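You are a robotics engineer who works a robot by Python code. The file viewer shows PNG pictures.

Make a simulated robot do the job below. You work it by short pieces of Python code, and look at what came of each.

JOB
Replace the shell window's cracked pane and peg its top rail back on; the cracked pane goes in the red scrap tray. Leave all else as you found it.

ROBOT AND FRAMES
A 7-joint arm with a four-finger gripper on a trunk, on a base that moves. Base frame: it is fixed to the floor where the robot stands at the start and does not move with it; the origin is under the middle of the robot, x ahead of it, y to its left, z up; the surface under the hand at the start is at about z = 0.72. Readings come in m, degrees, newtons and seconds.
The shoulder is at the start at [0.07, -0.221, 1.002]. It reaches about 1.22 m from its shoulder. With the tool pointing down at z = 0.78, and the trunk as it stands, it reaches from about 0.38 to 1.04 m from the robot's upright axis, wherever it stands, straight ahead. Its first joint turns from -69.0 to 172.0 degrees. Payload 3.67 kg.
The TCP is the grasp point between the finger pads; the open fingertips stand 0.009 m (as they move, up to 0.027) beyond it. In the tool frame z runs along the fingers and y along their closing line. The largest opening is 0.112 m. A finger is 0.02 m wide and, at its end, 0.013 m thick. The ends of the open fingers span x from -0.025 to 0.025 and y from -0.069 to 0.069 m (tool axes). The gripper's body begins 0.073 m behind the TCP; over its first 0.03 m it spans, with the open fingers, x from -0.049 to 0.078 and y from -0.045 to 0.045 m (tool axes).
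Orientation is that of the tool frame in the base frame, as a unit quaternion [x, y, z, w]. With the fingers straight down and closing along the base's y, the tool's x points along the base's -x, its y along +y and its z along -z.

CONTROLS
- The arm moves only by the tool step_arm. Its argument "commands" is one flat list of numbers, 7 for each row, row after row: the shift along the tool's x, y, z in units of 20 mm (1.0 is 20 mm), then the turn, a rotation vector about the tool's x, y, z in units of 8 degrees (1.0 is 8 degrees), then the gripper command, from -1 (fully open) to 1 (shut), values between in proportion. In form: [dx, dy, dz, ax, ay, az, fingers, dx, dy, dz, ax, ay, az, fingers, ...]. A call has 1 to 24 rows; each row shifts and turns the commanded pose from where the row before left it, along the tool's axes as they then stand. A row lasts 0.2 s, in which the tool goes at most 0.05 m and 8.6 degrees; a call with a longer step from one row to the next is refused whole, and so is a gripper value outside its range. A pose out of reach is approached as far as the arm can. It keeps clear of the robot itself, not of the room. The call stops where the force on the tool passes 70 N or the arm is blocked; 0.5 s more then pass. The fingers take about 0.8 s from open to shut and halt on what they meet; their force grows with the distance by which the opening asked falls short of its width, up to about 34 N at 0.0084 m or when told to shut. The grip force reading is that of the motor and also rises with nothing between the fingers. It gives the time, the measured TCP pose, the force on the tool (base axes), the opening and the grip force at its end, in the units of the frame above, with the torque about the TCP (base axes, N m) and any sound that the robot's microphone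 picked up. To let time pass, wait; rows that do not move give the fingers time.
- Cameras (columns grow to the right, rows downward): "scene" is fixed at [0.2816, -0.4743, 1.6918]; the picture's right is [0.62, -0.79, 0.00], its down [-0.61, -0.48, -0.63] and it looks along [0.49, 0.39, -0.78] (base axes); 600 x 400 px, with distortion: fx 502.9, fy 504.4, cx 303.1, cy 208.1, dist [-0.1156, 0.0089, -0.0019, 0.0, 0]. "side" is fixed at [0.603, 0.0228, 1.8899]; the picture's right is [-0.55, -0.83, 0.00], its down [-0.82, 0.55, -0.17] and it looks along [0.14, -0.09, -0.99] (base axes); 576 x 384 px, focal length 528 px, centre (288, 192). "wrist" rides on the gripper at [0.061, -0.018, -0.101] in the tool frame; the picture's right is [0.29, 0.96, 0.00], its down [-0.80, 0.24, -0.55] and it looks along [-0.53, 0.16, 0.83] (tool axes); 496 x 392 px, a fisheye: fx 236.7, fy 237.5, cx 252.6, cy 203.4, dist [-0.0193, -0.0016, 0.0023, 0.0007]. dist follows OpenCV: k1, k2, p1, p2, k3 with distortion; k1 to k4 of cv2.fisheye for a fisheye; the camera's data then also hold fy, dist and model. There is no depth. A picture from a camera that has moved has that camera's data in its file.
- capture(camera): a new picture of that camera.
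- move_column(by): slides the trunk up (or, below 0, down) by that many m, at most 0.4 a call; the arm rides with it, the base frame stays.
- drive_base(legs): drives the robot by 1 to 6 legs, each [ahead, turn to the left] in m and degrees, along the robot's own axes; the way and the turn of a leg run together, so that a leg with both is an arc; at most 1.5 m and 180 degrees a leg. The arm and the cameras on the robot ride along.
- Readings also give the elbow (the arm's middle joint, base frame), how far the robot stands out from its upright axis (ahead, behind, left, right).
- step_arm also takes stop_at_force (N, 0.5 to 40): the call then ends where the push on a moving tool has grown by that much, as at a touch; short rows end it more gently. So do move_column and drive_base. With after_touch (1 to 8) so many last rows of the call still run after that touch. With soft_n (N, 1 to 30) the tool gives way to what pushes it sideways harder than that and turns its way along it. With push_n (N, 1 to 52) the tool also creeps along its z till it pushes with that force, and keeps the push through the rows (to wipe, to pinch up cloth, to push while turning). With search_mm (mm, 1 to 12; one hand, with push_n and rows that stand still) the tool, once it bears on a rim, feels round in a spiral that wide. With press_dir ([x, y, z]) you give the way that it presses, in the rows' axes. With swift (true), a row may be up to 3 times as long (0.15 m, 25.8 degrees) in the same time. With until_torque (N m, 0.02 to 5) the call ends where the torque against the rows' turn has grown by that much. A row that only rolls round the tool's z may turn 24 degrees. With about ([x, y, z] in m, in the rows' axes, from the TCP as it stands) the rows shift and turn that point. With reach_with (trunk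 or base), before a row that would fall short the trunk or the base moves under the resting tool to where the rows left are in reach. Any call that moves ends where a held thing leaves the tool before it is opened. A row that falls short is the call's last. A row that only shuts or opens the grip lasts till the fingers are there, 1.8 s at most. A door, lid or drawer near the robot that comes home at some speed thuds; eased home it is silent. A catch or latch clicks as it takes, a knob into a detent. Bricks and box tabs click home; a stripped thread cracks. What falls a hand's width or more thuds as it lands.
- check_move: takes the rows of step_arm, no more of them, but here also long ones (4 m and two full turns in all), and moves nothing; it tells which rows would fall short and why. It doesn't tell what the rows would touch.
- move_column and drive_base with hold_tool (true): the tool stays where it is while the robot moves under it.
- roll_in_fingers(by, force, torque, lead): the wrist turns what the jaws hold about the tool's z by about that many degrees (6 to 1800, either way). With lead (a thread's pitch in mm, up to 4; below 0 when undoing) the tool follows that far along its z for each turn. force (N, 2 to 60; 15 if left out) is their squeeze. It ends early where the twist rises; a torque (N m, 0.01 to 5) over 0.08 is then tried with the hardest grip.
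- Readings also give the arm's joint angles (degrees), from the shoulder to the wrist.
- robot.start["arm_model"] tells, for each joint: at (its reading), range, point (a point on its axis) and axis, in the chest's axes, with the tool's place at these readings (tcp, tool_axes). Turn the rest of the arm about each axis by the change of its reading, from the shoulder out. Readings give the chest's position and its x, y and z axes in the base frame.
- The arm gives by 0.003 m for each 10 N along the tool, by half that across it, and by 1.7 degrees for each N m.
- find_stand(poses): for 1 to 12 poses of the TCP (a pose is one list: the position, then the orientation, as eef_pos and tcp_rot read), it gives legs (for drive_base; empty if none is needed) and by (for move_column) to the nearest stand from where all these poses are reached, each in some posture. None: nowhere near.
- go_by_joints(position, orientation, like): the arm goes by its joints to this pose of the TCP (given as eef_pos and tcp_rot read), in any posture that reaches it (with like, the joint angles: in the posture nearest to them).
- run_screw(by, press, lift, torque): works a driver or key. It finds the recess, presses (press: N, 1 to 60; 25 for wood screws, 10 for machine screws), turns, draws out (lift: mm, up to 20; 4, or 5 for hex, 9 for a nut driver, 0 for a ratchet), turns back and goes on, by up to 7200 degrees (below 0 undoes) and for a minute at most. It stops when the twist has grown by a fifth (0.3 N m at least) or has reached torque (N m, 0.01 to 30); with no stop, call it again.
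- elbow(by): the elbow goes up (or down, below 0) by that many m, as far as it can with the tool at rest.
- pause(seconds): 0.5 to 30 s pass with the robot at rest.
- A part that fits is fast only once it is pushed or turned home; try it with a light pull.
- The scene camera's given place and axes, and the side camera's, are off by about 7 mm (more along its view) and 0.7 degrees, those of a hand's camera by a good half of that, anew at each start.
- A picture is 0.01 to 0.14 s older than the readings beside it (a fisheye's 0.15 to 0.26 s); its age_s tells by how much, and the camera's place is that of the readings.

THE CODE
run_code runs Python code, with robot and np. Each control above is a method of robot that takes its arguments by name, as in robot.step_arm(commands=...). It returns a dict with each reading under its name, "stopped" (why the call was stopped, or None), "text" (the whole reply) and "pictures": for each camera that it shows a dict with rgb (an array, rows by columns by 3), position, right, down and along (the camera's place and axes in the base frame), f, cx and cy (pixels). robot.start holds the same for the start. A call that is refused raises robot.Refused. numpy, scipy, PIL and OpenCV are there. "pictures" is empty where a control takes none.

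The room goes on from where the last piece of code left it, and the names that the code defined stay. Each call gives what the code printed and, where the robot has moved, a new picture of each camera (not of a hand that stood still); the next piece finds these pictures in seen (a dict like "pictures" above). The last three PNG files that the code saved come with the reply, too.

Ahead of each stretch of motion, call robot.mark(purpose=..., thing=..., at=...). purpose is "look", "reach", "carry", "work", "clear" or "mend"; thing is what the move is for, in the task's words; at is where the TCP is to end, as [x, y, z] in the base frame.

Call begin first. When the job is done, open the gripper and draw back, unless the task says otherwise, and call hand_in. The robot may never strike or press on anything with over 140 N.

Request:
begin()

```text
The code runs in /workdir/runs/start0.
t: 0.0
eef_pos: [0.5283, 0.1085, 1.1568]
tcp_rot: [0.0, 1.0, -0.001, 0.0]
wrist_force: [-0.3, 0.8, 0.0]
moment: [0.02, -0.02, 0.0]
gripper_width: 0.112
finger_force: 0.0
joint angles: [169.6, 1.5, 41.9, 103.5, -8.6, -69.9, 44.2]
elbow: [0.1907, -0.2123, 1.5084]
trunk travel left (down, up): [-0.45, 0.39]
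robot x, y, heading: [0.0028, -0.002, -0.0]
stands out: [0.591, 0.28, 0.3, 0.305]
chest position: [0.0002, -0.0009, 1.0022]
chest axes: [[1.0, 0.0, -0.0001], [0.0, 1.0, 0.0002], [0.0001, -0.0002, 1.0]]
at 0 s; pictures: scene, wrist, side
```

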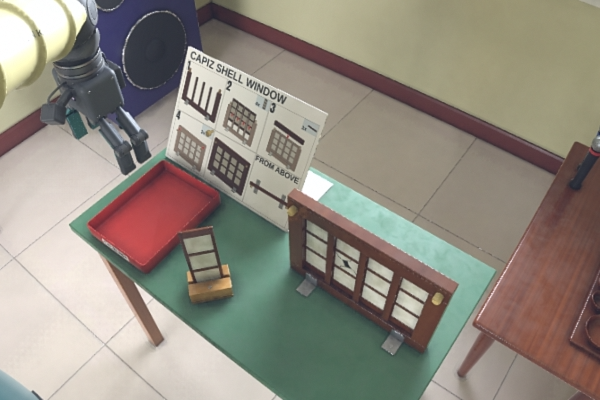

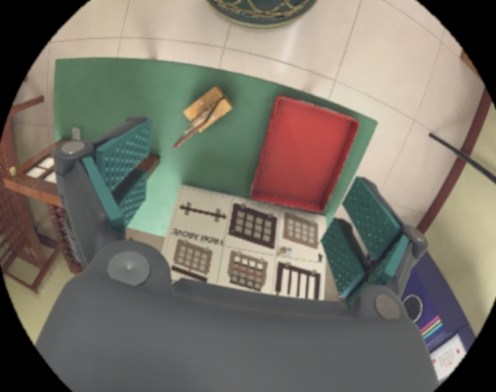

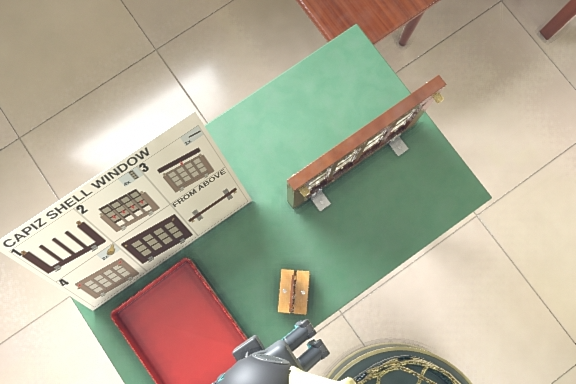

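```python
from PIL import Image
import cv2, json
print(robot.start.keys())
print(robot.start['text'])
print({k:{kk:(vv if kk!='rgb' else vv.shape) for kk,vv in v.items()} for k,v in robot.start['pictures'].items()})
print(robot.start['arm_model'])
def crop(rgb, box, s, name):
    x0,y0,x1,y1=box
    im=Image.fromarray(np.asarray(rgb).astype(np.uint8)).crop(box).resize((int((x1-x0)*s),int((y1-y0)*s)),Image.BICUBIC)
    im.save(name)
P=robot.start['pictures']
crop(P['scene']['rgb'],(270,170,480,370),5,'a.png')
crop(P['scene']['rgb'],(150,35,340,240),5,'b.png')
crop(P['side']['rgb'],(270,60,460,230),5,'c.png')
```

```text
dict_keys(['stopped', 'text', 't', 'eef_pos', 'tcp_rot', 'wrist_force', 'moment', 'gripper_width', 'finger_force', 'joint angles', 'elbow', 'trunk travel left (down, up)', 'robot x, y, heading', 'stands out', 'chest position', 'chest axes', 'pictures', 'arm_model'])
t: 0.0
eef_pos: [0.5283, 0.1085, 1.1568]
tcp_rot: [0.0, 1.0, -0.001, 0.0]
wrist_force: [-0.3, 0.8, 0.0]
moment: [0.02, -0.02, 0.0]
gripper_width: 0.112
finger_force: 0.0
joint angles: [169.6, 1.5, 41.9, 103.5, -8.6, -69.9, 44.2]
elbow: [0.1907, -0.2123, 1.5084]
trunk travel left (down, up): [-0.45, 0.39]
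robot x, y, heading: [0.0028, -0.002, -0.0]
stands out: [0.591, 0.28, 0.3, 0.305]
chest position: [0.0002, -0.0009, 1.0022]
chest axes: [[1.0, 0.0, -0.0001], [0.0, 1.0, 0.0002], [0.0001, -0.0002, 1.0]]
{'scene': {'position': array([ 0.2816, -0.4743,  1.6918]), 'right': array([ 0.6182, -0.786 ,  0.    ]), 'down': array([-0.6135, -0.4825, -0.6252]), 'along': array([ 0.4914,  0.3865, -0.7805]), 'f': 502.9, 'cx': 303.1, 'cy': 208.1, 'fy': 504.4, 'dist': array([-0.1156,  0.0089, -0.0019,  0.    ,  0.    ]), 'model': 'radial', 'age_s': 0.028, 'rgb': (400, 600, 3)}, 'wrist': {'position': array([0.4666, 0.0887, 1.2583]), 'right': array([-2.884e-01,  9.576e-01,  4.000e-04]), 'down': array([0.7962, 0.2396, 0.5556]), 'along': array([ 0.532 ,  0.1605, -0.8315]), 'f': 236.7, 'cx': 252.6, 'cy': 203.4, 'fy': 237.5, 'dist': array([-0.0193, -0.0016,  0.0023,  0.0007]), 'model': 'fisheye', 'age_s': 0.191, 'rgb': (392, 496, 3)}, 'side': {'position': array([0.603 , 0.0228, 1.8899]), 'right': array([-0.5548, -0.832 ,  0.    ]), 'down': array([-0.8206,  0.5472, -0.1652]), 'along': array([ 0.1374, -0.0916, -0.9863]), 'f': 527.5, 'cx': 288.0, 'cy': 192.0, 'age_s': 0.04, 'rgb': (384, 576, 3)}}
{'at': [169.6, 1.5, 41.86, 103.47, -8.55, -69.93, 44.17], 'range': [[-66.0, 170.0], [-23.0, 147.0], [-147.0, 147.0], [2.0, 144.0], [-164.0, 164.0], [-115.0, 115.0], [-172.0, 172.0]], 'point': [[0.0699, -0.136, 0.0001], [0.0699, -0.2213, 0.0001], [0.098, -0.2254, 0.1535], [0.1906, -0.2105, 0.5071], [0.3067, -0.1052, 0.4884], [0.5266, 0.1085, 0.3764], [0.5266, 0.1085, 0.3214]], 'axis': [[0.0, -1.0, 0.0002], [0.9836, 0.0, -0.1805], [0.1804, -0.0261, 0.9832], [-0.6528, 0.7446, 0.1395], [0.6735, 0.6548, -0.343], [0.6971, -0.717, 0.0002], [0.0002, 0.0, -1.0]], 'slides': [False, False, False, False, False, False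, False], 'tcp': [0.5266, 0.1085, 0.1549], 'tool_axes': [[-1.0, -0.0005, -0.0002], [-0.0005, 1.0, 0.0], [0.0002, 0.0, -1.0]]}
at 0 s; pictures: a.png, b.png, c.png
```

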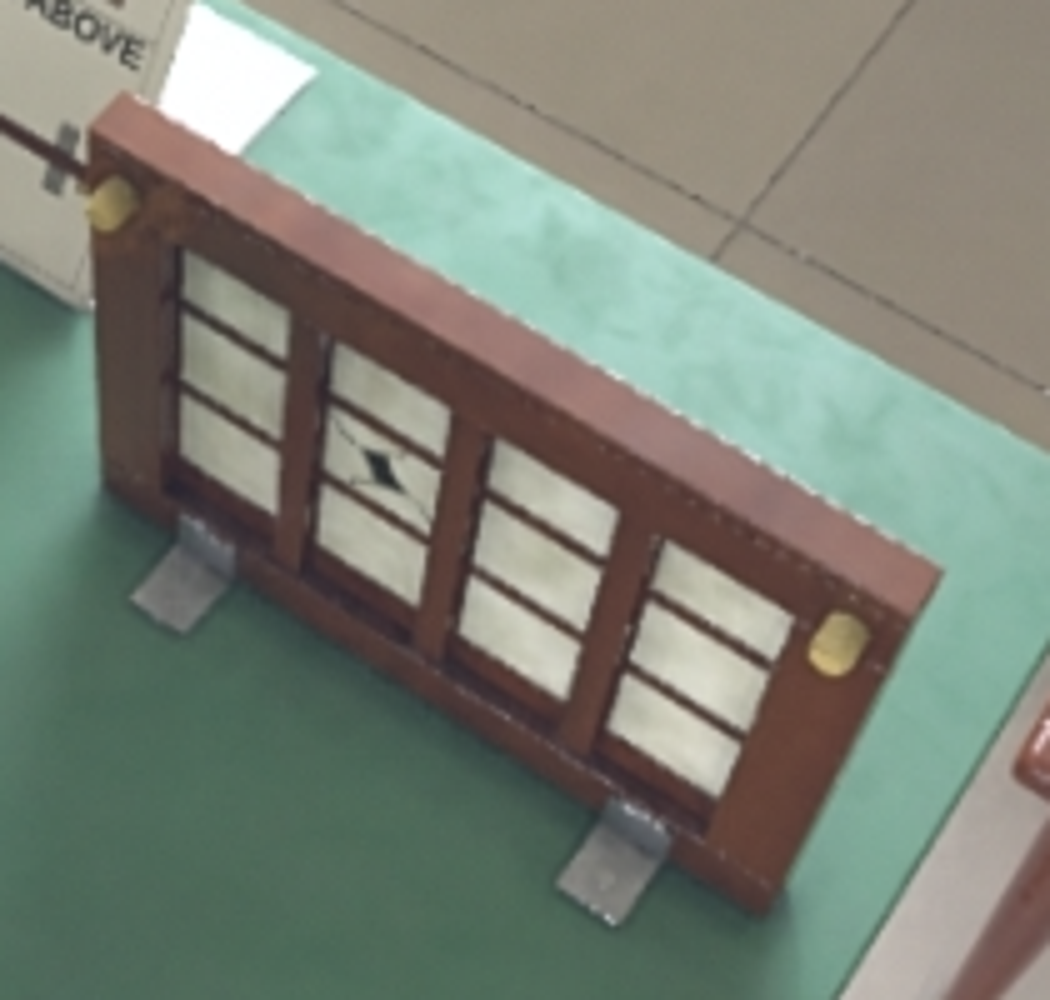

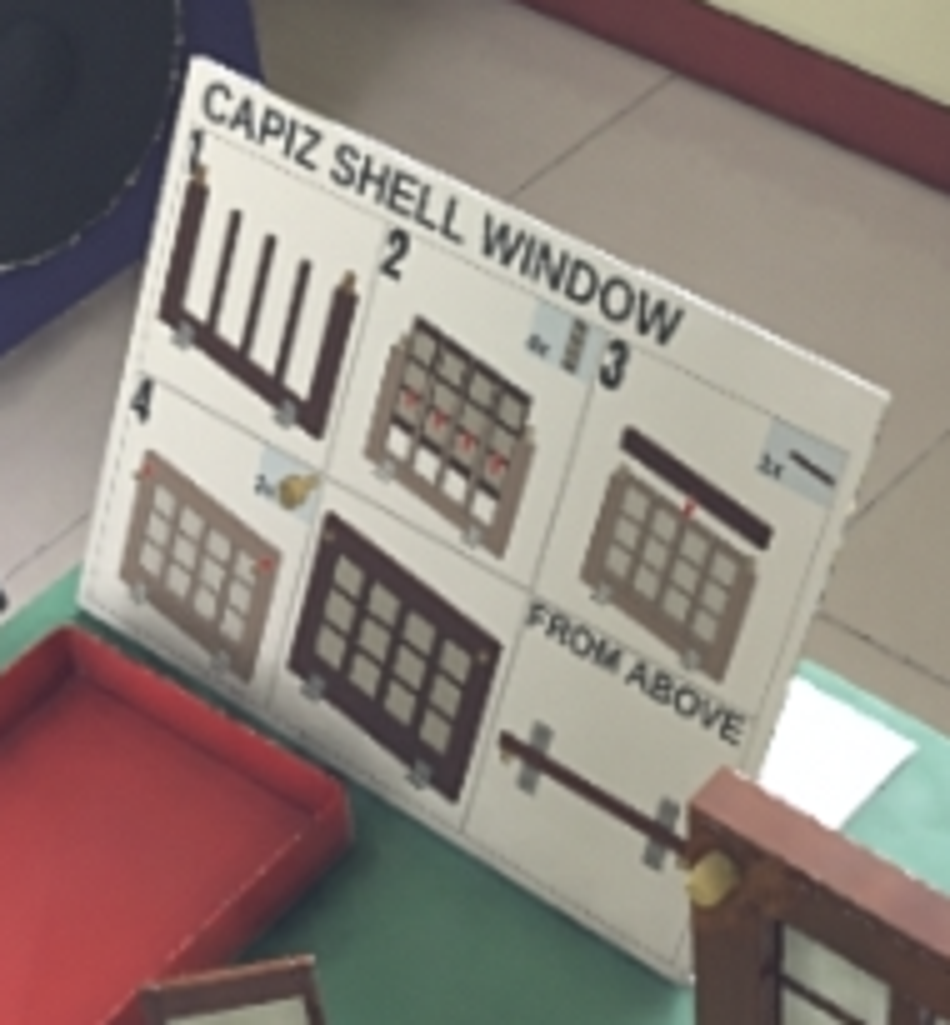

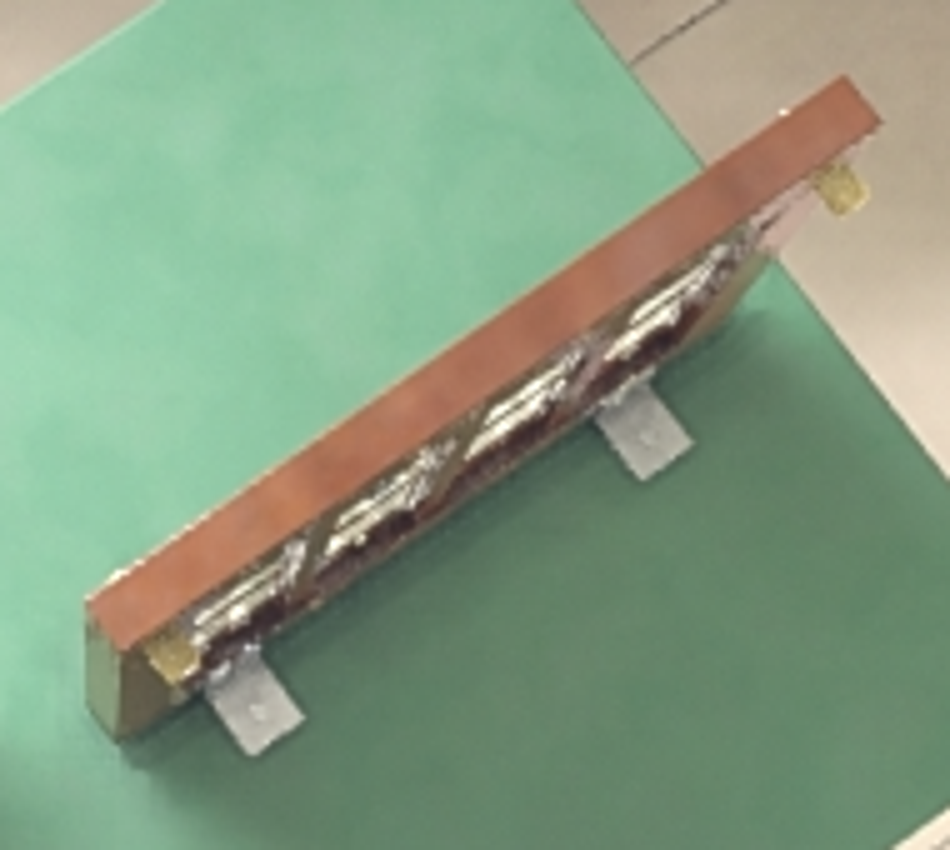

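```python
from scipy.spatial.transform import Rotation as Rot
from scipy.optimize import least_squares
def cap(cam,n=1):
    ims=[];
    for i in range(n):
        r=robot.capture(camera=cam); p=r['pictures'][cam]; ims.append(np.asarray(p['rgb']).astype(float))
    p=dict(p); p['rgb']=np.mean(ims,0); return p
def camR(c): return np.array([c['right'],c['down'],c['along']],float)
def proj(c,X):
    X=np.atleast_2d(np.array(X,float)); Y=(X-np.array(c['position']))@camR(c).T
    fx=c['f']; fy=c.get('fy',fx); m=c.get('model')
    if m=='fisheye':
        r=np.hypot(Y[:,0],Y[:,1]); th=np.arctan2(r,Y[:,2]); k=c['dist']
        td=th*(1+k[0]*th**2+k[1]*th**4+k[2]*th**6+k[3]*th**8)
        x=Y[:,0]/np.maximum(r,1e-12)*td; y=Y[:,1]/np.maximum(r,1e-12)*td
    else:
        x=Y[:,0]/Y[:,2]; y=Y[:,1]/Y[:,2]
        if 'dist' in c:
            k1,k2,p1,p2,k3=c['dist']; r2=x*x+y*y; s=1+k1*r2+k2*r2**2+k3*r2**3
            x,y=x*s+2*p1*x*y+p2*(r2+2*x*x), y*s+p1*(r2+2*y*y)+2*p2*x*y
    return np.stack([fx*x+c['cx'],fy*y+c['cy']],1)
def ray(c,uv):
    fx=c['f']; fy=c.get('fy',fx); m=c.get('model')
    xd=(uv[0]-c['cx'])/fx; yd=(uv[1]-c['cy'])/fy
    if m=='fisheye':
        td=np.hypot(xd,yd); k=c['dist']; th=td
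        for i in range(30): th=td/(1+k[0]*th**2+k[1]*th**4+k[2]*th**6+k[3]*th**8)
        d=np.array([xd/td*np.sin(th),yd/td*np.sin(th),np.cos(th)])
    else:
        x,y=xd,yd
        if 'dist' in c:
            k1,k2,p1,p2,k3=c['dist']
            for i in range(30):
                r2=x*x+y*y; s=1+k1*r2+k2*r2**2+k3*r2**3
                x,y=(xd-2*p1*x*y-p2*(r2+2*x*x))/s,(yd-p1*(r2+2*y*y)-2*p2*x*y)/s
        d=np.array([x,y,1.])
    d=np.linalg.solve(camR(c),d); return np.array(c['position'],float), d/np.linalg.norm(d)
def onplane(c,uv,p0,n):
    o,d=ray(c,uv); n=np.array(n,float); return o+d*((np.array(p0)-o)@n)/(d@n)
def onz(c,uv,z): return onplane(c,uv,[0,0,z],[0,0,1])
def tri(*obs):
    A=np.zeros((3,3));b=np.zeros(3); rs=[ray(c,uv) for c,uv in obs]
    for o,d in rs:
        M=np.eye(3)-np.outer(d,d);A+=M;b+=M@o
    X=np.linalg.solve(A,b); return X,[np.linalg.norm(np.cross(X-o,d)) for o,d in rs]
def crop(rgb, box, s, name=None, grid=10, pts=None, gamma=1):
    x0,y0,x1,y1=box
    a=np.clip(np.asarray(rgb,float),0,255)
    a=255*(a/255)**gamma
    M=np.array([[s,0,-x0*s],[0,s,-y0*s]],float)
    im=cv2.warpAffine(a.astype(np.float32),M,(int((x1-x0)*s),int((y1-y0)*s)),flags=cv2.INTER_CUBIC)
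    im=np.ascontiguousarray(np.clip(im,0,255).astype(np.uint8))
    if grid:
        for x in range(int(np.ceil(x0/grid))*grid,x1,grid):
            cv2.line(im,(int((x-x0)*s),0),(int((x-x0)*s),8),(255,255,0),1); cv2.putText(im,str(x),(int((x-x0)*s)+2,18),0,0.35,(255,255,0),1)
        for y in range(int(np.ceil(y0/grid))*grid,y1,grid):
            cv2.line(im,(0,int((y-y0)*s)),(8,int((y-y0)*s)),(255,255,0),1); cv2.putText(im,str(y),(10,int((y-y0)*s)+4),0,0.35,(255,255,0),1)
    if pts is not None:
        for p in pts: cv2.circle(im,(int(round((p[0]-x0)*s)),int(round((p[1]-y0)*s))),2,(0,255,255),-1)
    if name: Image.fromarray(im).save(name)
    return im
S0=cap('scene',8); D0=cap('side',8); W0=cap('wrist',8)
np.set_printoptions(precision=4,suppress=True,linewidth=160)
crop(S0['rgb'],(280,180,470,360),6,'a.png',gamma=0.8)
crop(D0['rgb'],(275,65,455,225),6,'b.png')
a=crop(S0['rgb'],(165,215,245,315),8); b=crop(D0['rgb'],(255,240,335,340),8)
Image.fromarray(np.hstack([a,b])).save('c.png')
```

```text
at 0 s; pictures: a.png, b.png, c.png
```

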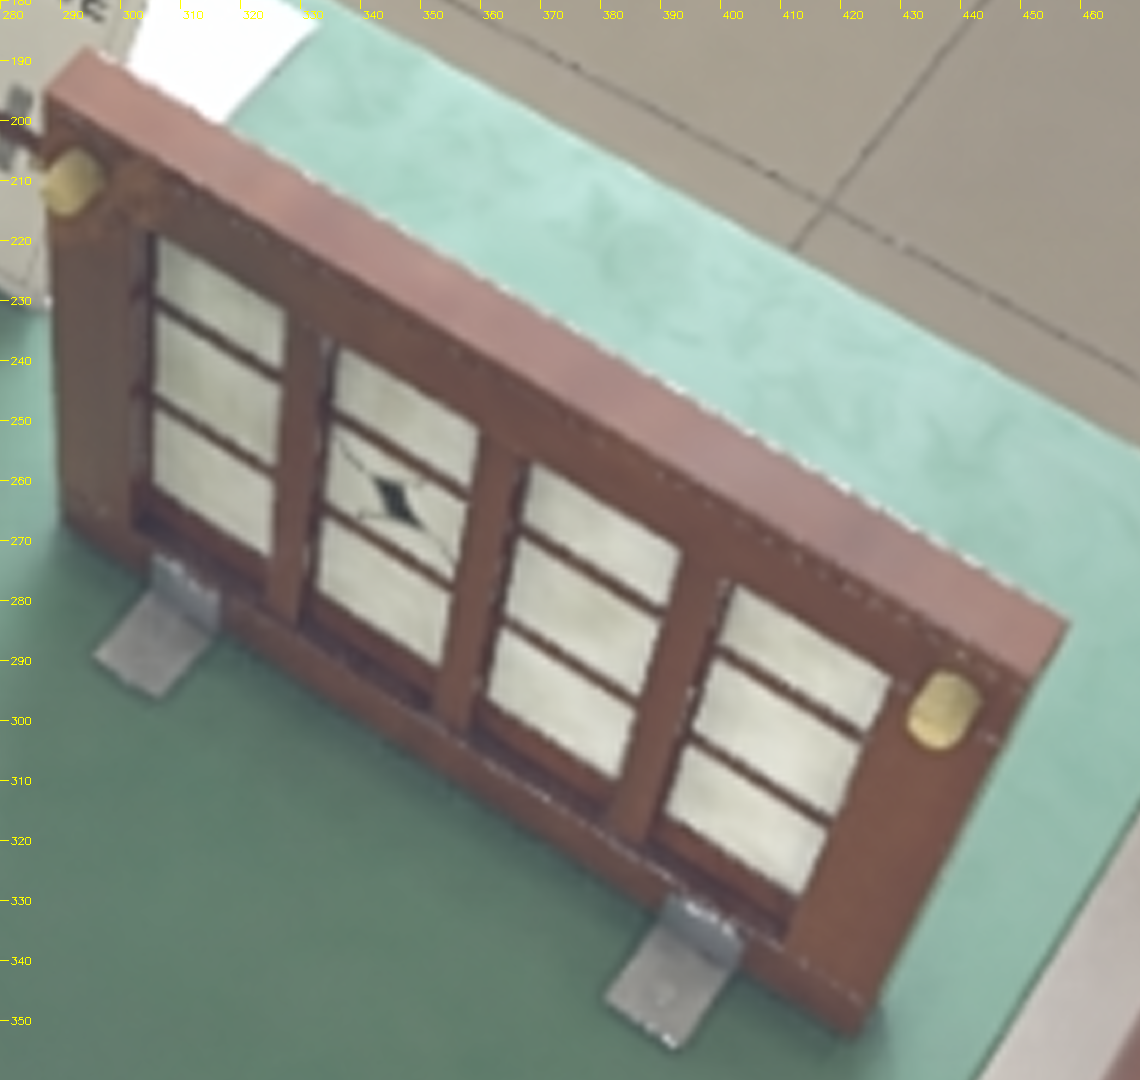

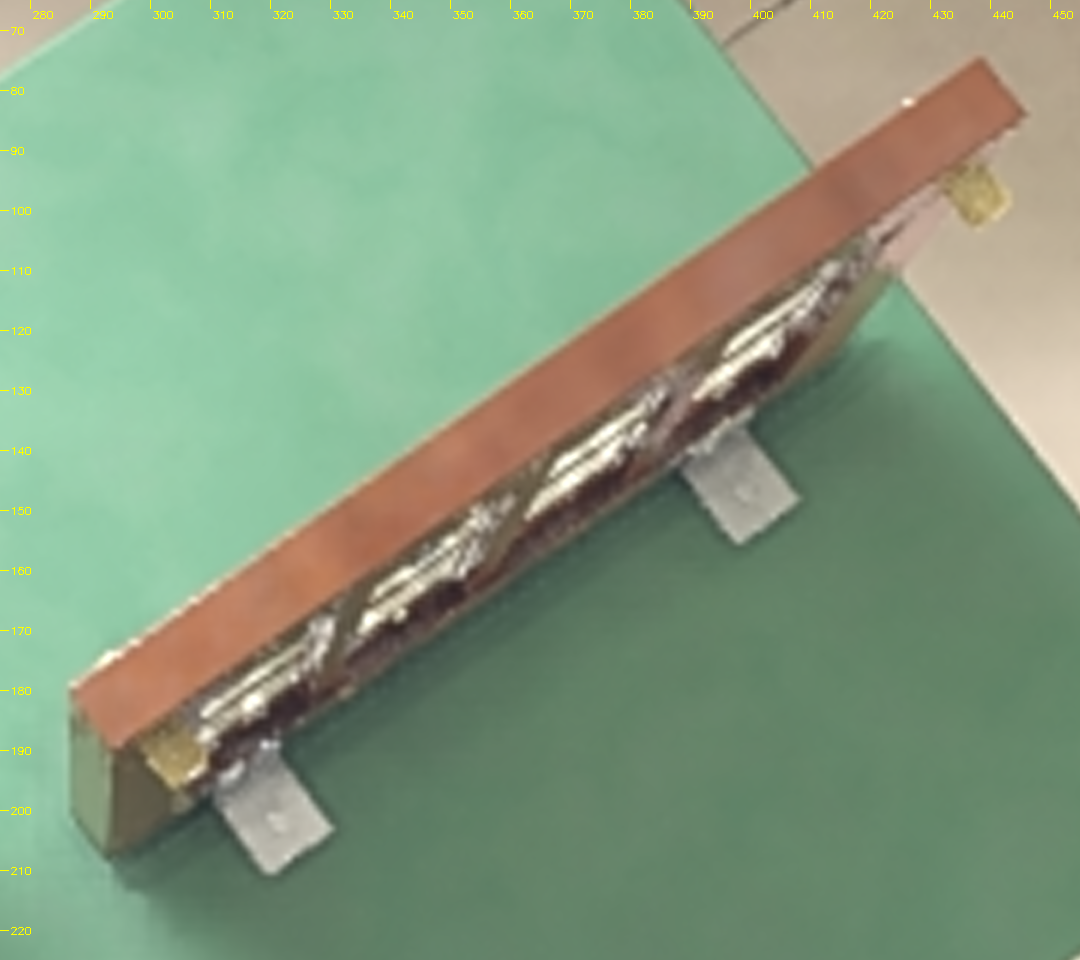

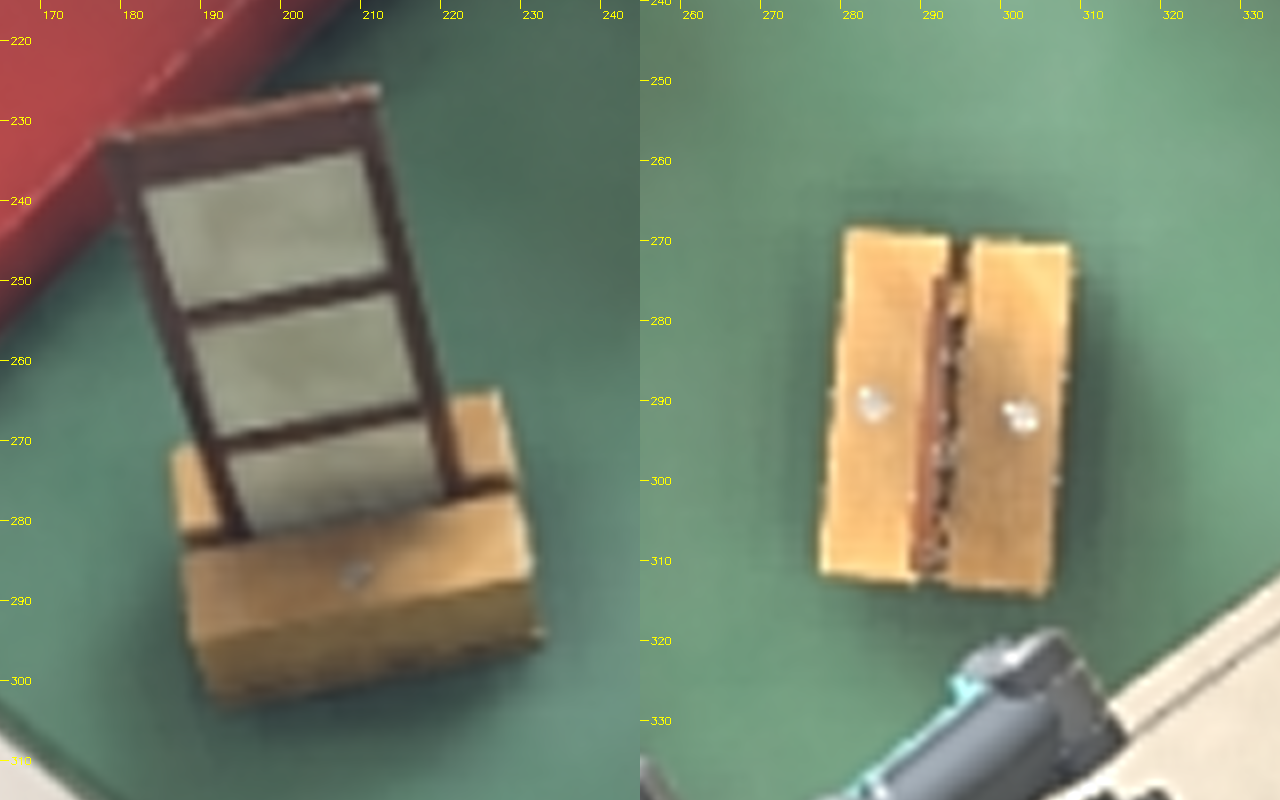

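```python
pairs={
'rBL':((294.7,187.8),(286.3,180.3)),'rFL':((287.5,195.3),(294,189.8)),'rBR':((458.3,284.2),(438.5,74.5)),'rFR':((451.7,293.3),(446.2,83.8)),
'fL1':((295.5,289.2),(319.7,211.2)),'fL2':((306,296.5),(330.8,203.2)),'fR1':((380.7,346.2),(398,156)),'fR2':((392.3,355),(408.5,148.2)),
'hFR':((231.6,286.9),(309.1,270.6)),'hFL':((188.9,295.3),(306,314.5)),'hBL':((186.4,271.5),(277.3,311.5)),'hBR':((227.4,263.6),(280.8,268.5)),
'pegL':((291,211.5),(306.3,194.5)),'pegR':((436,300.5),(440.5,100.5)),
'paneTL':((177.5,232),(290,311.5)),'paneTR':((212.5,226.3),(292.6,274.5)),
'botFL':((290,267),(293,208)),
}
T={}
for k,(a,b) in pairs.items():
    X,e=tri((S0,a),(D0,b)); T[k]=X; print(k,X,np.array(e)*1000)
crop(W0['rgb'],(0,50,380,310),3.3,'a.png',grid=20)
crop(S0['rgb'],(60,130,330,330),4.5,'b.png',grid=20)
crop(D0['rgb'],(0,100,280,384),4.2,'c.png',grid=20)
```

```text
rBL [ 0.7542 -0.0749  0.9776] [6.2486 6.2486]
rFL [ 0.7321 -0.0764  0.9778] [5.6367 5.6367]
rBR [ 0.763  -0.4171  0.9714] [4.5677 4.5677]
rFR [ 0.7402 -0.4168  0.9734] [4.1269 4.1269]
fL1 [ 0.6939 -0.1225  0.7323] [5.3748 5.3748]
fL2 [ 0.6942 -0.1523  0.7335] [4.4469 4.4469]
fR1 [ 0.6992 -0.3406  0.7289] [4.7169 4.7169]
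fR2 [ 0.6996 -0.3704  0.7274] [3.1229 3.1229]
hFR [ 0.5992 -0.0279  0.7701] [4.7575 4.7575]
hFL [0.5284 0.0279 0.7708] [4.8514 4.8514]
hBL [0.5661 0.0742 0.7701] [4.4852 4.4852]
hBR [0.6359 0.019  0.7695] [4.8551 4.8551]
pegL [ 0.7173 -0.0935  0.9567] [7.7796 7.7796]
pegR [ 0.7241 -0.3997  0.9525] [5.686 5.686]
paneTL [0.5605 0.047  0.9433] [5.0486 5.0486]
paneTR [0.6115 0.0072 0.94  ] [5.4598 5.4598]
botFL [ 0.7322 -0.077   0.7301] [4.544 4.544]
at 0 s; pictures: a.png, b.png, c.png
```

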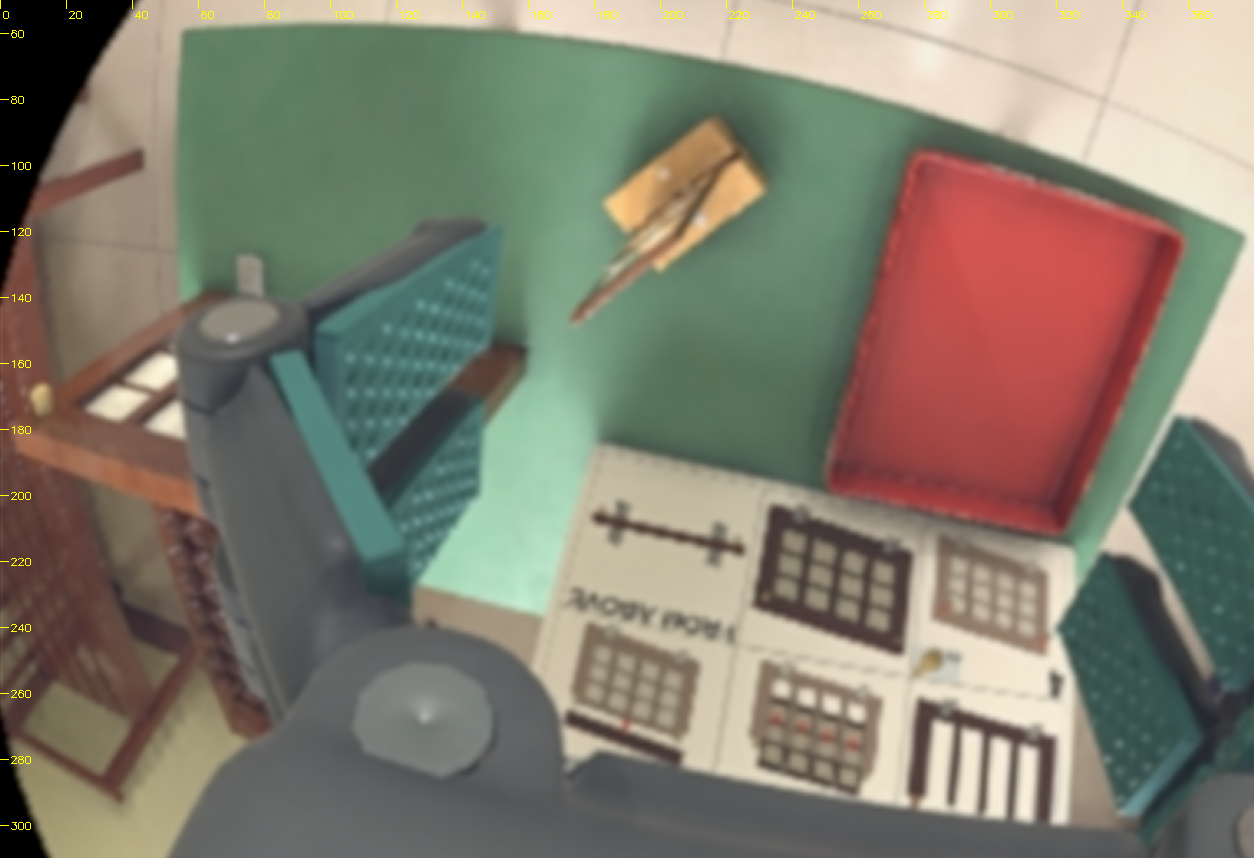

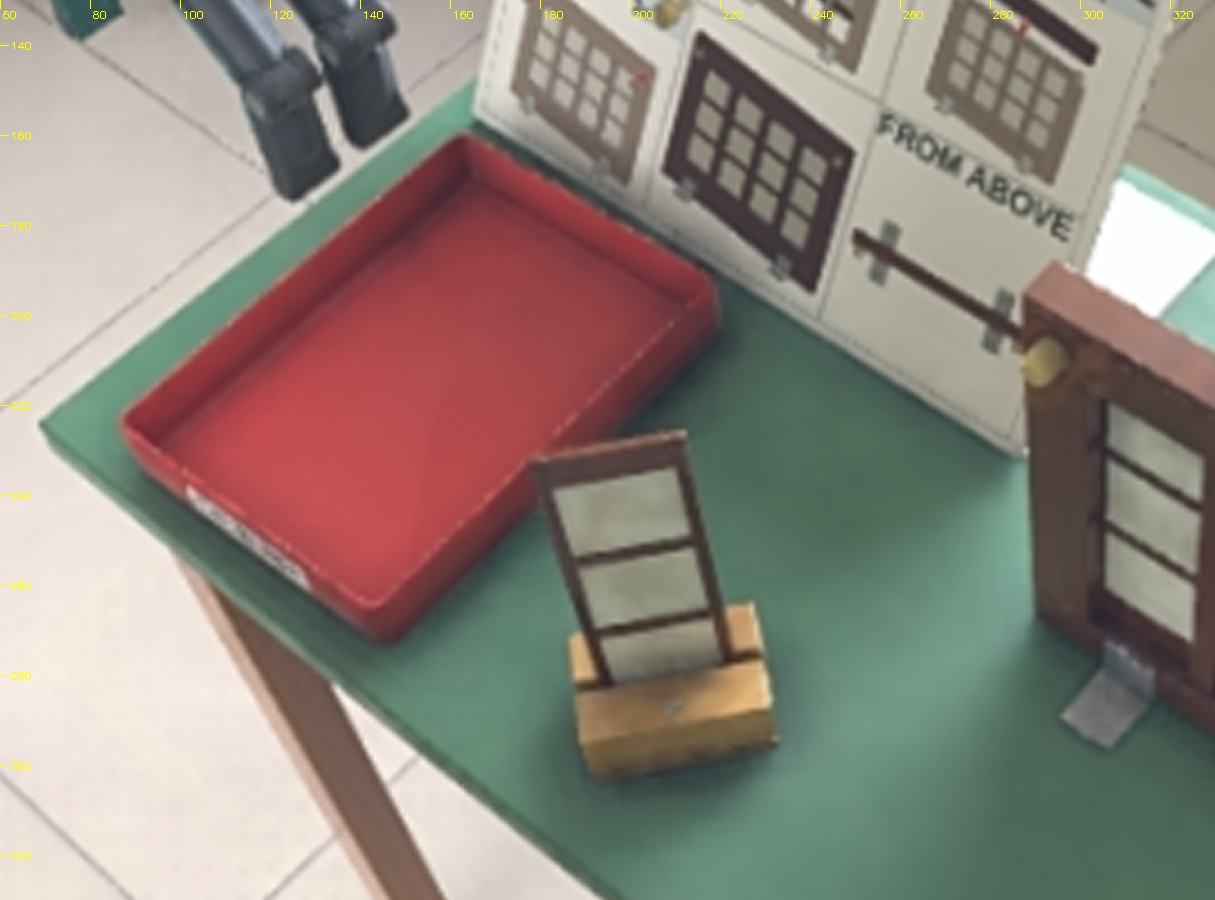

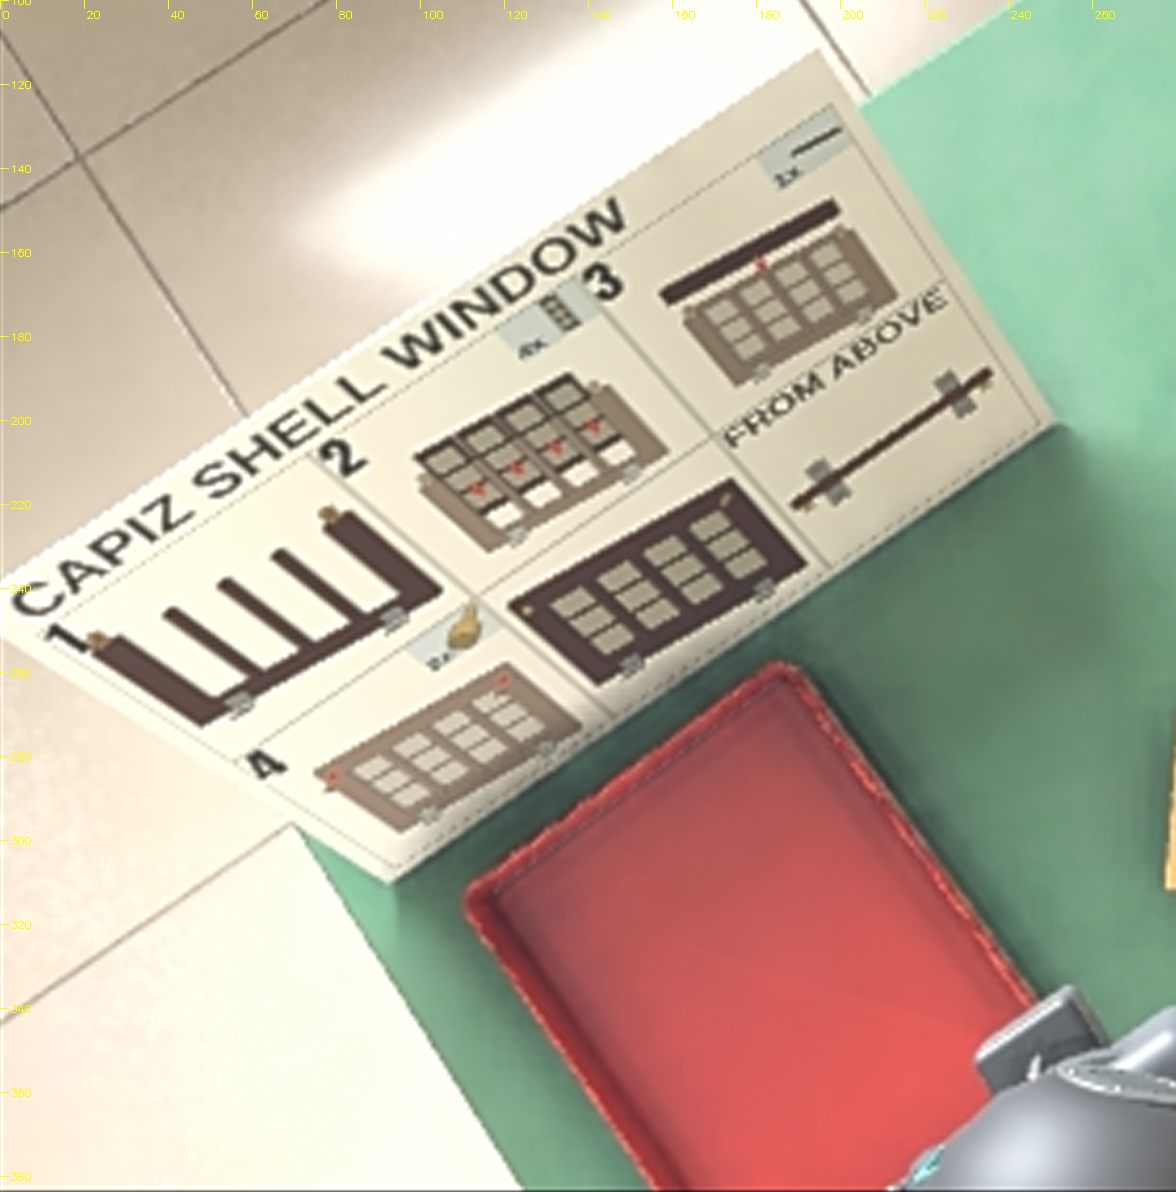

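```python
zt=0.728
print('table', onz(S0,(69,224.5),zt), onz(S0,(496,269),zt), onz(D0,(357,25),zt), onz(D0,(492,200),zt), onz(D0,(70,297),zt))
print('tray', tri((S0,(219,193)),(D0,(186,257.5))), tri((S0,(163,159.5)),(D0,(110.5,314))), onz(S0,(86.5,224),0.768), onz(S0,(143,265),0.768))
print('board', tri((S0,(188.5,46.5)),(D0,(-4,243))), tri((S0,(327,113)),(D0,(195,111))), tri((S0,(287,231)),(D0,(252,200.5))), tri((S0,(165,156)),(D0,(93,310))))
def Rz(d): return Rot.from_euler('z',d,degrees=True).as_matrix()
def Ry(d): return Rot.from_euler('y',d,degrees=True).as_matrix()
def Rx(d): return Rot.from_euler('x',d,degrees=True).as_matrix()
def down(psi): return Rz(psi)@np.diag([-1.,1,-1])
def gcmd(w): return float(np.clip(1-w/0.056,-1,1))
last=robot.start
def meas(r=None):
    r=r or last
    return np.array(r['eef_pos'],float), Rot.from_quat(r['tcp_rot']).as_matrix()
def rows_from(start,poses,grips):
    p,R=start; out=[]
    for (p2,R2),g in zip(poses,grips):
        out+=list(R.T@(p2-p)/0.02)+list(np.degrees(Rot.from_matrix(R.T@R2).as_rotvec())/8)+[g]
        p,R=p2,R2
    return [float(x) for x in out]
def q(R): return [float(x) for x in Rot.from_matrix(R).as_quat()]
def chk(poses):
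    r=robot.check_move(commands=rows_from(meas(),[(np.array(p,float),R) for p,R in poses],[-1]*len(poses))); print(r['text']); return r
chk([([0.70,-0.094,1.03],down(1.4)),([0.70,-0.094,0.975],down(1.4)),([0.62,-0.13,0.755],down(1.4)),([0.70,-0.40,0.975],down(1.4)),([0.62,-0.38,0.755],down(1.4)),
     ([0.745,-0.247,1.05],down(-88.6)),([0.55,-0.247,0.77],down(-88.6)),([0.745,-0.21,0.96],down(-88.6)),([0.745,-0.21,1.19],down(-88.6)),
     ([0.53,0.25,0.80],Ry(-72)@down(-90)),([0.586,0.027,1.05],down(-38)),([0.586,0.027,0.95],down(-38))])
```

```text
table [0.4921 0.4225 0.728 ] [ 1.0205 -0.4526  0.728 ] [ 1.0069 -0.4421  0.728 ] [ 0.4978 -0.4532  0.728 ] [0.8349 0.4345 0.728 ]
tray (array([0.7664, 0.1716, 0.773 ]), [np.float64(0.00595611008592672), np.float64(0.005956110085926801)]) (array([0.7545, 0.3605, 0.7783]), [np.float64(0.006954412138163728), np.float64(0.006954412138163955)]) [0.5112 0.3528 0.768 ] [0.5217 0.1598 0.768 ]
board (array([0.9297, 0.3926, 1.0047]), [np.float64(0.004965902293624844), np.float64(0.004965902293624868)]) (array([ 0.945 , -0.0083,  0.9951]), [np.float64(0.006625575333395139), np.float64(0.006625575333395436)]) (array([ 0.7974, -0.0119,  0.74  ]), [np.float64(0.007285582315105759), np.float64(0.007285582315106002)]) (array([0.7865, 0.3991, 0.7415]), [np.float64(0.006157426305749046), np.float64(0.0061574263057491375)])
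would fall short: row 10, 11 (row 10: joint 1, 7 at its end (1 is at the shoulder); short by 0.309 m and 35.0 degrees; another posture of the arm reaches the last pose; with reach_with the robot looks for a place from which the rows are in reach)
at 0 s; pictures: scene, wrist, side
```

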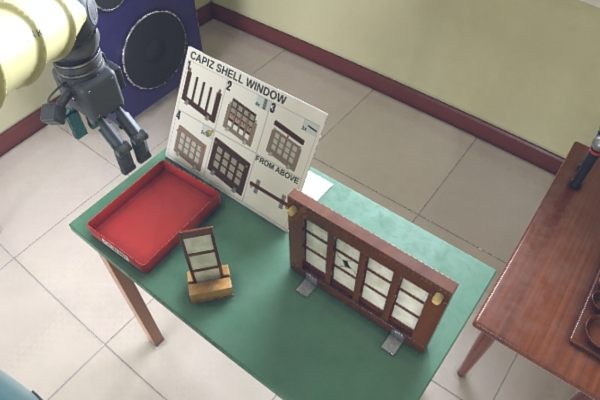

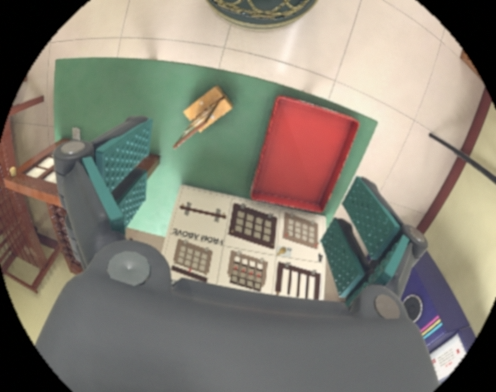

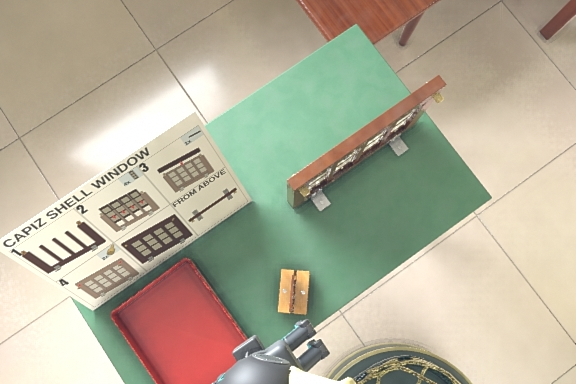

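```python
AM=robot.start['arm_model']
def fk(qd,chest=(0.0002,-0.0009,1.0022)):
    Tm=np.eye(4); pts=[]
    for i in range(7):
        a=np.array(AM['axis'][i]);a/=np.linalg.norm(a); p=np.array(AM['point'][i])
        pts.append(Tm[:3,:3]@p+Tm[:3,3]+chest)
        R=Rot.from_rotvec(a*np.radians(qd[i]-AM['at'][i])).as_matrix()
        M=np.eye(4);M[:3,:3]=R;M[:3,3]=p-R@p; Tm=Tm@M
    return Tm[:3,:3]@np.array(AM['tcp'])+Tm[:3,3]+chest, Tm[:3,:3]@np.array(AM['tool_axes']).T, np.array(pts)
lo=np.array([r[0] for r in AM['range']]);hi=np.array([r[1] for r in AM['range']])
def ik(p,R,q0,w=1e-4):
    def f(qd):
        p2,R2,_=fk(qd); return np.r_[(p2-p)*10,Rot.from_matrix(R2@R.T).as_rotvec(),(qd-q0)*w]
    s=least_squares(f,np.clip(q0,lo+.1,hi-.1),bounds=(lo,hi)); return s.x,np.linalg.norm(s.fun[:6])
q0=np.array(AM['at'])
for psi in (-88.6,91.4):
    q1,e=ik(np.array([0.745,-0.21,1.19]),down(psi),q0); print(psi,q1,e)
    for yaw in (0,20,40,60):
      for tilt in (60,72):
        R=Rz(yaw)@Ry(-tilt)@down(np.sign(psi)*90)
        tip=np.array([0.63,0.26,0.735])+0.10*np.array([np.cos(np.radians(yaw)),np.sin(np.radians(yaw)),0]); p=tip-R[:,2]*0.21
        q2,e=ik(p,R,q1); print('  ',yaw,tilt,p,q2.round(),round(e,3))
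        r=robot.check_move(commands=rows_from(meas(),[(np.array([0.745,-0.21,1.19]),down(psi)),(p+[0,0,0.15],R),(p,R)],[0,0,0])); print('       ',r['text'][:200])
```

```text
-88.6 [161.4919   1.6099   3.2727  84.5908  -2.6225 -77.0238  91.7833] 3.090395795925204e-05
   0 60 [0.5481 0.26   0.84  ] [158. -23.  45. 115. -49. -20. 172.] 0.655
        would fall short: row 2, 3 (row 2: joint 1, 7 at its end (1 is at the shoulder); short by 0.197 m and 22.0 degrees; another posture of the arm reaches the last pose; with reach_with the robot looks fo
   0 72 [0.5303 0.26   0.7999] [154. -23.  46. 115. -55. -20. 172.] 0.929
        would fall short: row 2, 3 (row 2: joint 1, 7 at its end (1 is at the shoulder); short by 0.262 m and 34.0 degrees; another posture of the arm reaches the last pose; with reach_with the robot looks fo
   20 60 [0.5531 0.232  0.84  ] [151. -23.  48. 129.  40.  52.  72.] 0.0
        every row is in reach
   20 72 [0.5363 0.2259 0.7999] [136. -23.  47. 131.  33.  79.  72.] 0.0
        would fall short: row 2, 3 (row 2: joint 5, 7 at its end (1 is at the shoulder); short by 0.01 m and 2.0 degrees; another posture of the arm reaches the last pose; with reach_with the robot looks for 
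   40 60 [0.5673 0.2074 0.84  ] [153. -23.  36. 133.   1.  47.  91.] 0.0
        every row is in reach
   40 72 [0.5536 0.1959 0.7999] [140. -23.  33. 135.   1.  72.  84.] 0.0
        would fall short: row 3 (row 3: joint 5, 7 at its end (1 is at the shoulder); short by 0.11 m and 1.0 degrees; another posture of the arm reaches the last pose; with reach_with the robot looks for a p
   60 60 [0.5891 0.1891 0.84  ] [151. -23.  23. 130. 142. -52. -72.] 0.0
        every row is in reach
   60 72 [0.5801 0.1736 0.7999] [140. -23.  19. 132. 147. -71. -84.] 0.0
        every row is in reach
91.4 [149.8545  28.7196  42.27    84.5961 -40.1897 -88.837  -58.575 ] 6.495007428666648e-05
   0 60 [0.5481 0.26   0.84  ] [ 123.  -12.   65.  120. -122.  -89.   49.] 0.0
        every row is in reach
   0 72 [0.5303 0.26   0.7999] [ 117.  -19.   60.  121. -132. -102.   57.] 0.0
        every row is in reach
   20 60 [0.5531 0.232  0.84  ] [ 111.    3.   69.  129. -144.  -85.   30.] 0.0
        every row is in reach
   20 72 [0.5363 0.2259 0.7999] [ 106.   -2.   61.  131. -160.  -97.   37.] 0.0
        every row is in reach
   40 60 [0.5673 0.2074 0.84  ] [  99.   19.   75.  133. -155.  -68.    5.] 0.0
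        every row is in reach
   40 72 [0.5536 0.1959 0.7999] [ 132.  -11.   44.  135. -164.  -71.   61.] 0.161
        would fall short: row 3 (row 3: joint 5 at its end (1 is at the shoulder); short by 0.113 m and 0.0 degrees; another posture of the arm reaches the last pose; with reach_with the robot looks for a pla
   60 60 [0.5891 0.1891 0.84  ] [ 140.   -2.   34.  130.  -25.   38. -104.] 0.0
        every row is in reach
   60 72 [0.5801 0.1736 0.7999] [ 124.    8.   36.  132.  -29.   52. -120.] 0.0
        every row is in reach
at 0 s; pictures: scene, wrist, side
```

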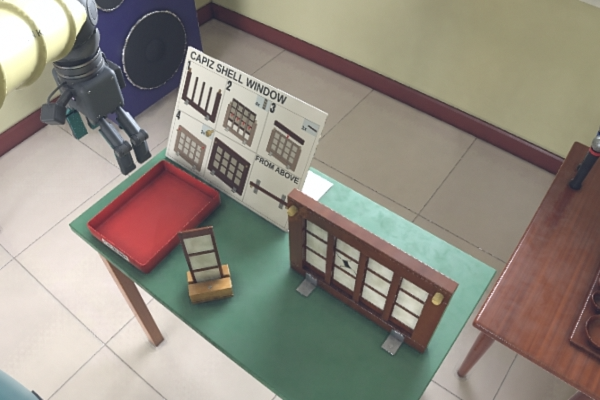

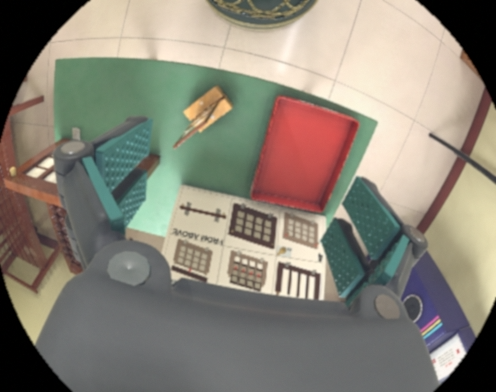

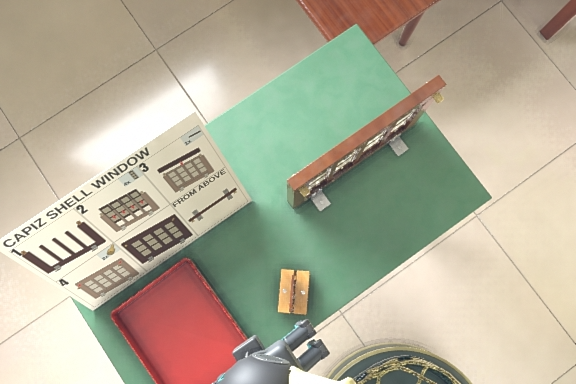

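```python
from scipy.interpolate import CubicSpline, PchipInterpolator
from scipy.spatial.transform import Slerp
cmd=meas(); gnow=-1.0; LOG=[]
def show(r):
    print({k:r[k] for k in ('stopped','t','eef_pos','tcp_rot','wrist_force','moment','gripper_width','finger_force','joint angles') if k in r})
    ex=[l for l in r['text'].split('\n') if not any(l.startswith(k) for k in ('t:','eef_pos','tcp_rot','wrist_force','moment','gripper_width','finger_force','joint angles','elbow','trunk','robot x','stands out','chest'))]
    if ex: print('  ',ex)
def dense(start,wps,rad=0.05):
    # polyline with rounded corners; orientation slerped along it
    Ps=[start[0]]+[np.array(w[0],float) for w in wps]; Rs=[start[1]]+[w[1] for w in wps]
    n=len(Ps); L=[max(np.linalg.norm(Ps[i+1]-Ps[i]),1e-6) for i in range(n-1)]
    rads=rad if hasattr(rad,'__len__') else [rad]*(n-2)
    sl=Slerp(np.arange(n),Rot.from_matrix(Rs))
    def lin(u):
        i=min(int(u),n-2); return Ps[i]+(u-i)*(Ps[i+1]-Ps[i])
    us=np.linspace(0,n-1,200*(n-1)+1); out=[]
    for u in us:
        i=int(round(u)); p=lin(u); R=sl(min(u,n-1))
        if 0<i<n-1:
            a=min(rads[i-1]/L[i-1],0.5); b=min(rads[i-1]/L[i],0.5)
            if i-a<u<i+b:
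                t=0.5*(u-(i-a))/a if u<i else 0.5+0.5*(u-i)/b
                p=(1-t)**2*lin(i-a)+2*t*(1-t)*Ps[i]+t*t*lin(i+b)
                Ri=Rot.from_matrix(Rs[i]); va=(sl(i-a)*Ri.inv()).as_rotvec(); vb=(sl(i+b)*Ri.inv()).as_rotvec()
                R=Rot.from_rotvec((1-t)**2*va+t*t*vb)*Ri
        out.append((p,R))
    return us,np.array([o[0] for o in out]),Rot.from_quat([o[1].as_quat() for o in out])
def plan(wps,v=0.04,w=7.5,rad=0.05,start=None,nmin=2,ramp=0.25):
    start=start or cmd
    us,Pp,Rr=dense(start,wps,rad)
    c=np.maximum(np.linalg.norm(np.diff(Pp,axis=0),axis=1)/v,np.degrees((Rr[1:]*Rr[:-1].inv()).magnitude())/w)+1e-9
    s=np.r_[0,np.cumsum(c)]
    nr=min(3.0,max(1.0,s[-1]*ramp/(1-ramp)))
    n=max(nmin,int(np.ceil(s[-1]+nr))); a=min(nr/n,0.5)
    tt=np.linspace(0,1,1001); vel=np.minimum(1,np.minimum(tt/a,(1-tt)/a)); vel=0.5-0.5*np.cos(np.pi*vel); cs=np.r_[0,np.cumsum((vel[1:]+vel[:-1])/2)]; cs/=cs[-1]
    sk=np.interp(np.arange(1,n+1)/n,tt,cs)*s[-1]
    idx=np.clip(np.interp(sk,s,np.arange(len(s))),0,len(s)-1); sl=Slerp(np.arange(len(s)),Rr)
    poses=[(np.array([np.interp(i,np.arange(len(s)),Pp[:,k]) for k in range(3)]),sl(i).as_matrix()) for i in idx]
    return poses,np.interp(idx,np.arange(len(s)),us)
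def run(poses,grips,**kw):
    global cmd,gnow,last
    for i in range(0,len(poses),24):
        ps=poses[i:i+24]; gs=grips[i:i+24]
        r=robot.step_arm(commands=rows_from(cmd,ps,gs),**kw); last=r; LOG.append(r); gnow=gs[-1]
        if r['stopped']: cmd=meas(r); break
        cmd=ps[-1]
    show(r); p,R=meas(r); print('   err mm',(p-poses[-1][0])*1000,'deg',np.degrees(Rot.from_matrix(R@poses[-1][1].T).as_rotvec()))
    return r
def go(wps,g=None,gspan=None,v=0.04,w=7.5,rad=0.05,hold=0,nmin=2,**kw):
    poses,us=plan(wps,v,w,rad,nmin=nmin); g=gnow if g is None else g
    a,b=gspan or (0,len(wps)*0.7)
    grips=[float(gnow+(g-gnow)*np.clip((u-a)/(b-a),0,1)) for u in us]
    return run(poses+[poses[-1]]*hold,grips+[grips[-1]]*hold,**kw)
def mark(purpose,thing,at): robot.mark(purpose=purpose,thing=thing,at=[float(x) for x in at])
mark('reach','left peg of the top rail',[0.70,-0.094,0.975])
r=go([([0.695,-0.094,1.04],down(1.4))],g=gcmd(0.05))
W1=cap('wrist',6); S1=cap('scene',4); D1=cap('side',4); M1=meas()
crop(W1['rgb'],(0,0,496,392),2.5,'a.png',grid=20,pts=proj(W1,list(T.values())))
```

```text
{'stopped': None, 't': 3.0, 'eef_pos': [0.6933, -0.0938, 1.0404], 'tcp_rot': [-0.011, 1.0, 0.002, 0.003], 'wrist_force': [-0.6, 0.0, -0.1], 'moment': [0.01, -0.01, 0.01], 'gripper_width': 0.0499, 'finger_force': 0.0, 'joint angles': [151.2, 19.2, 34.8, 102.1, -33.8, -66.3, 39.2]}
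   ["joints allow a turn about the tool's z of: [160.0, -230.0]"]
   err mm [-1.7  0.2  0.4] deg [ 0.2334 -0.3409 -0.1395]
at 3 s; pictures: scene, wrist, side, a.png
```

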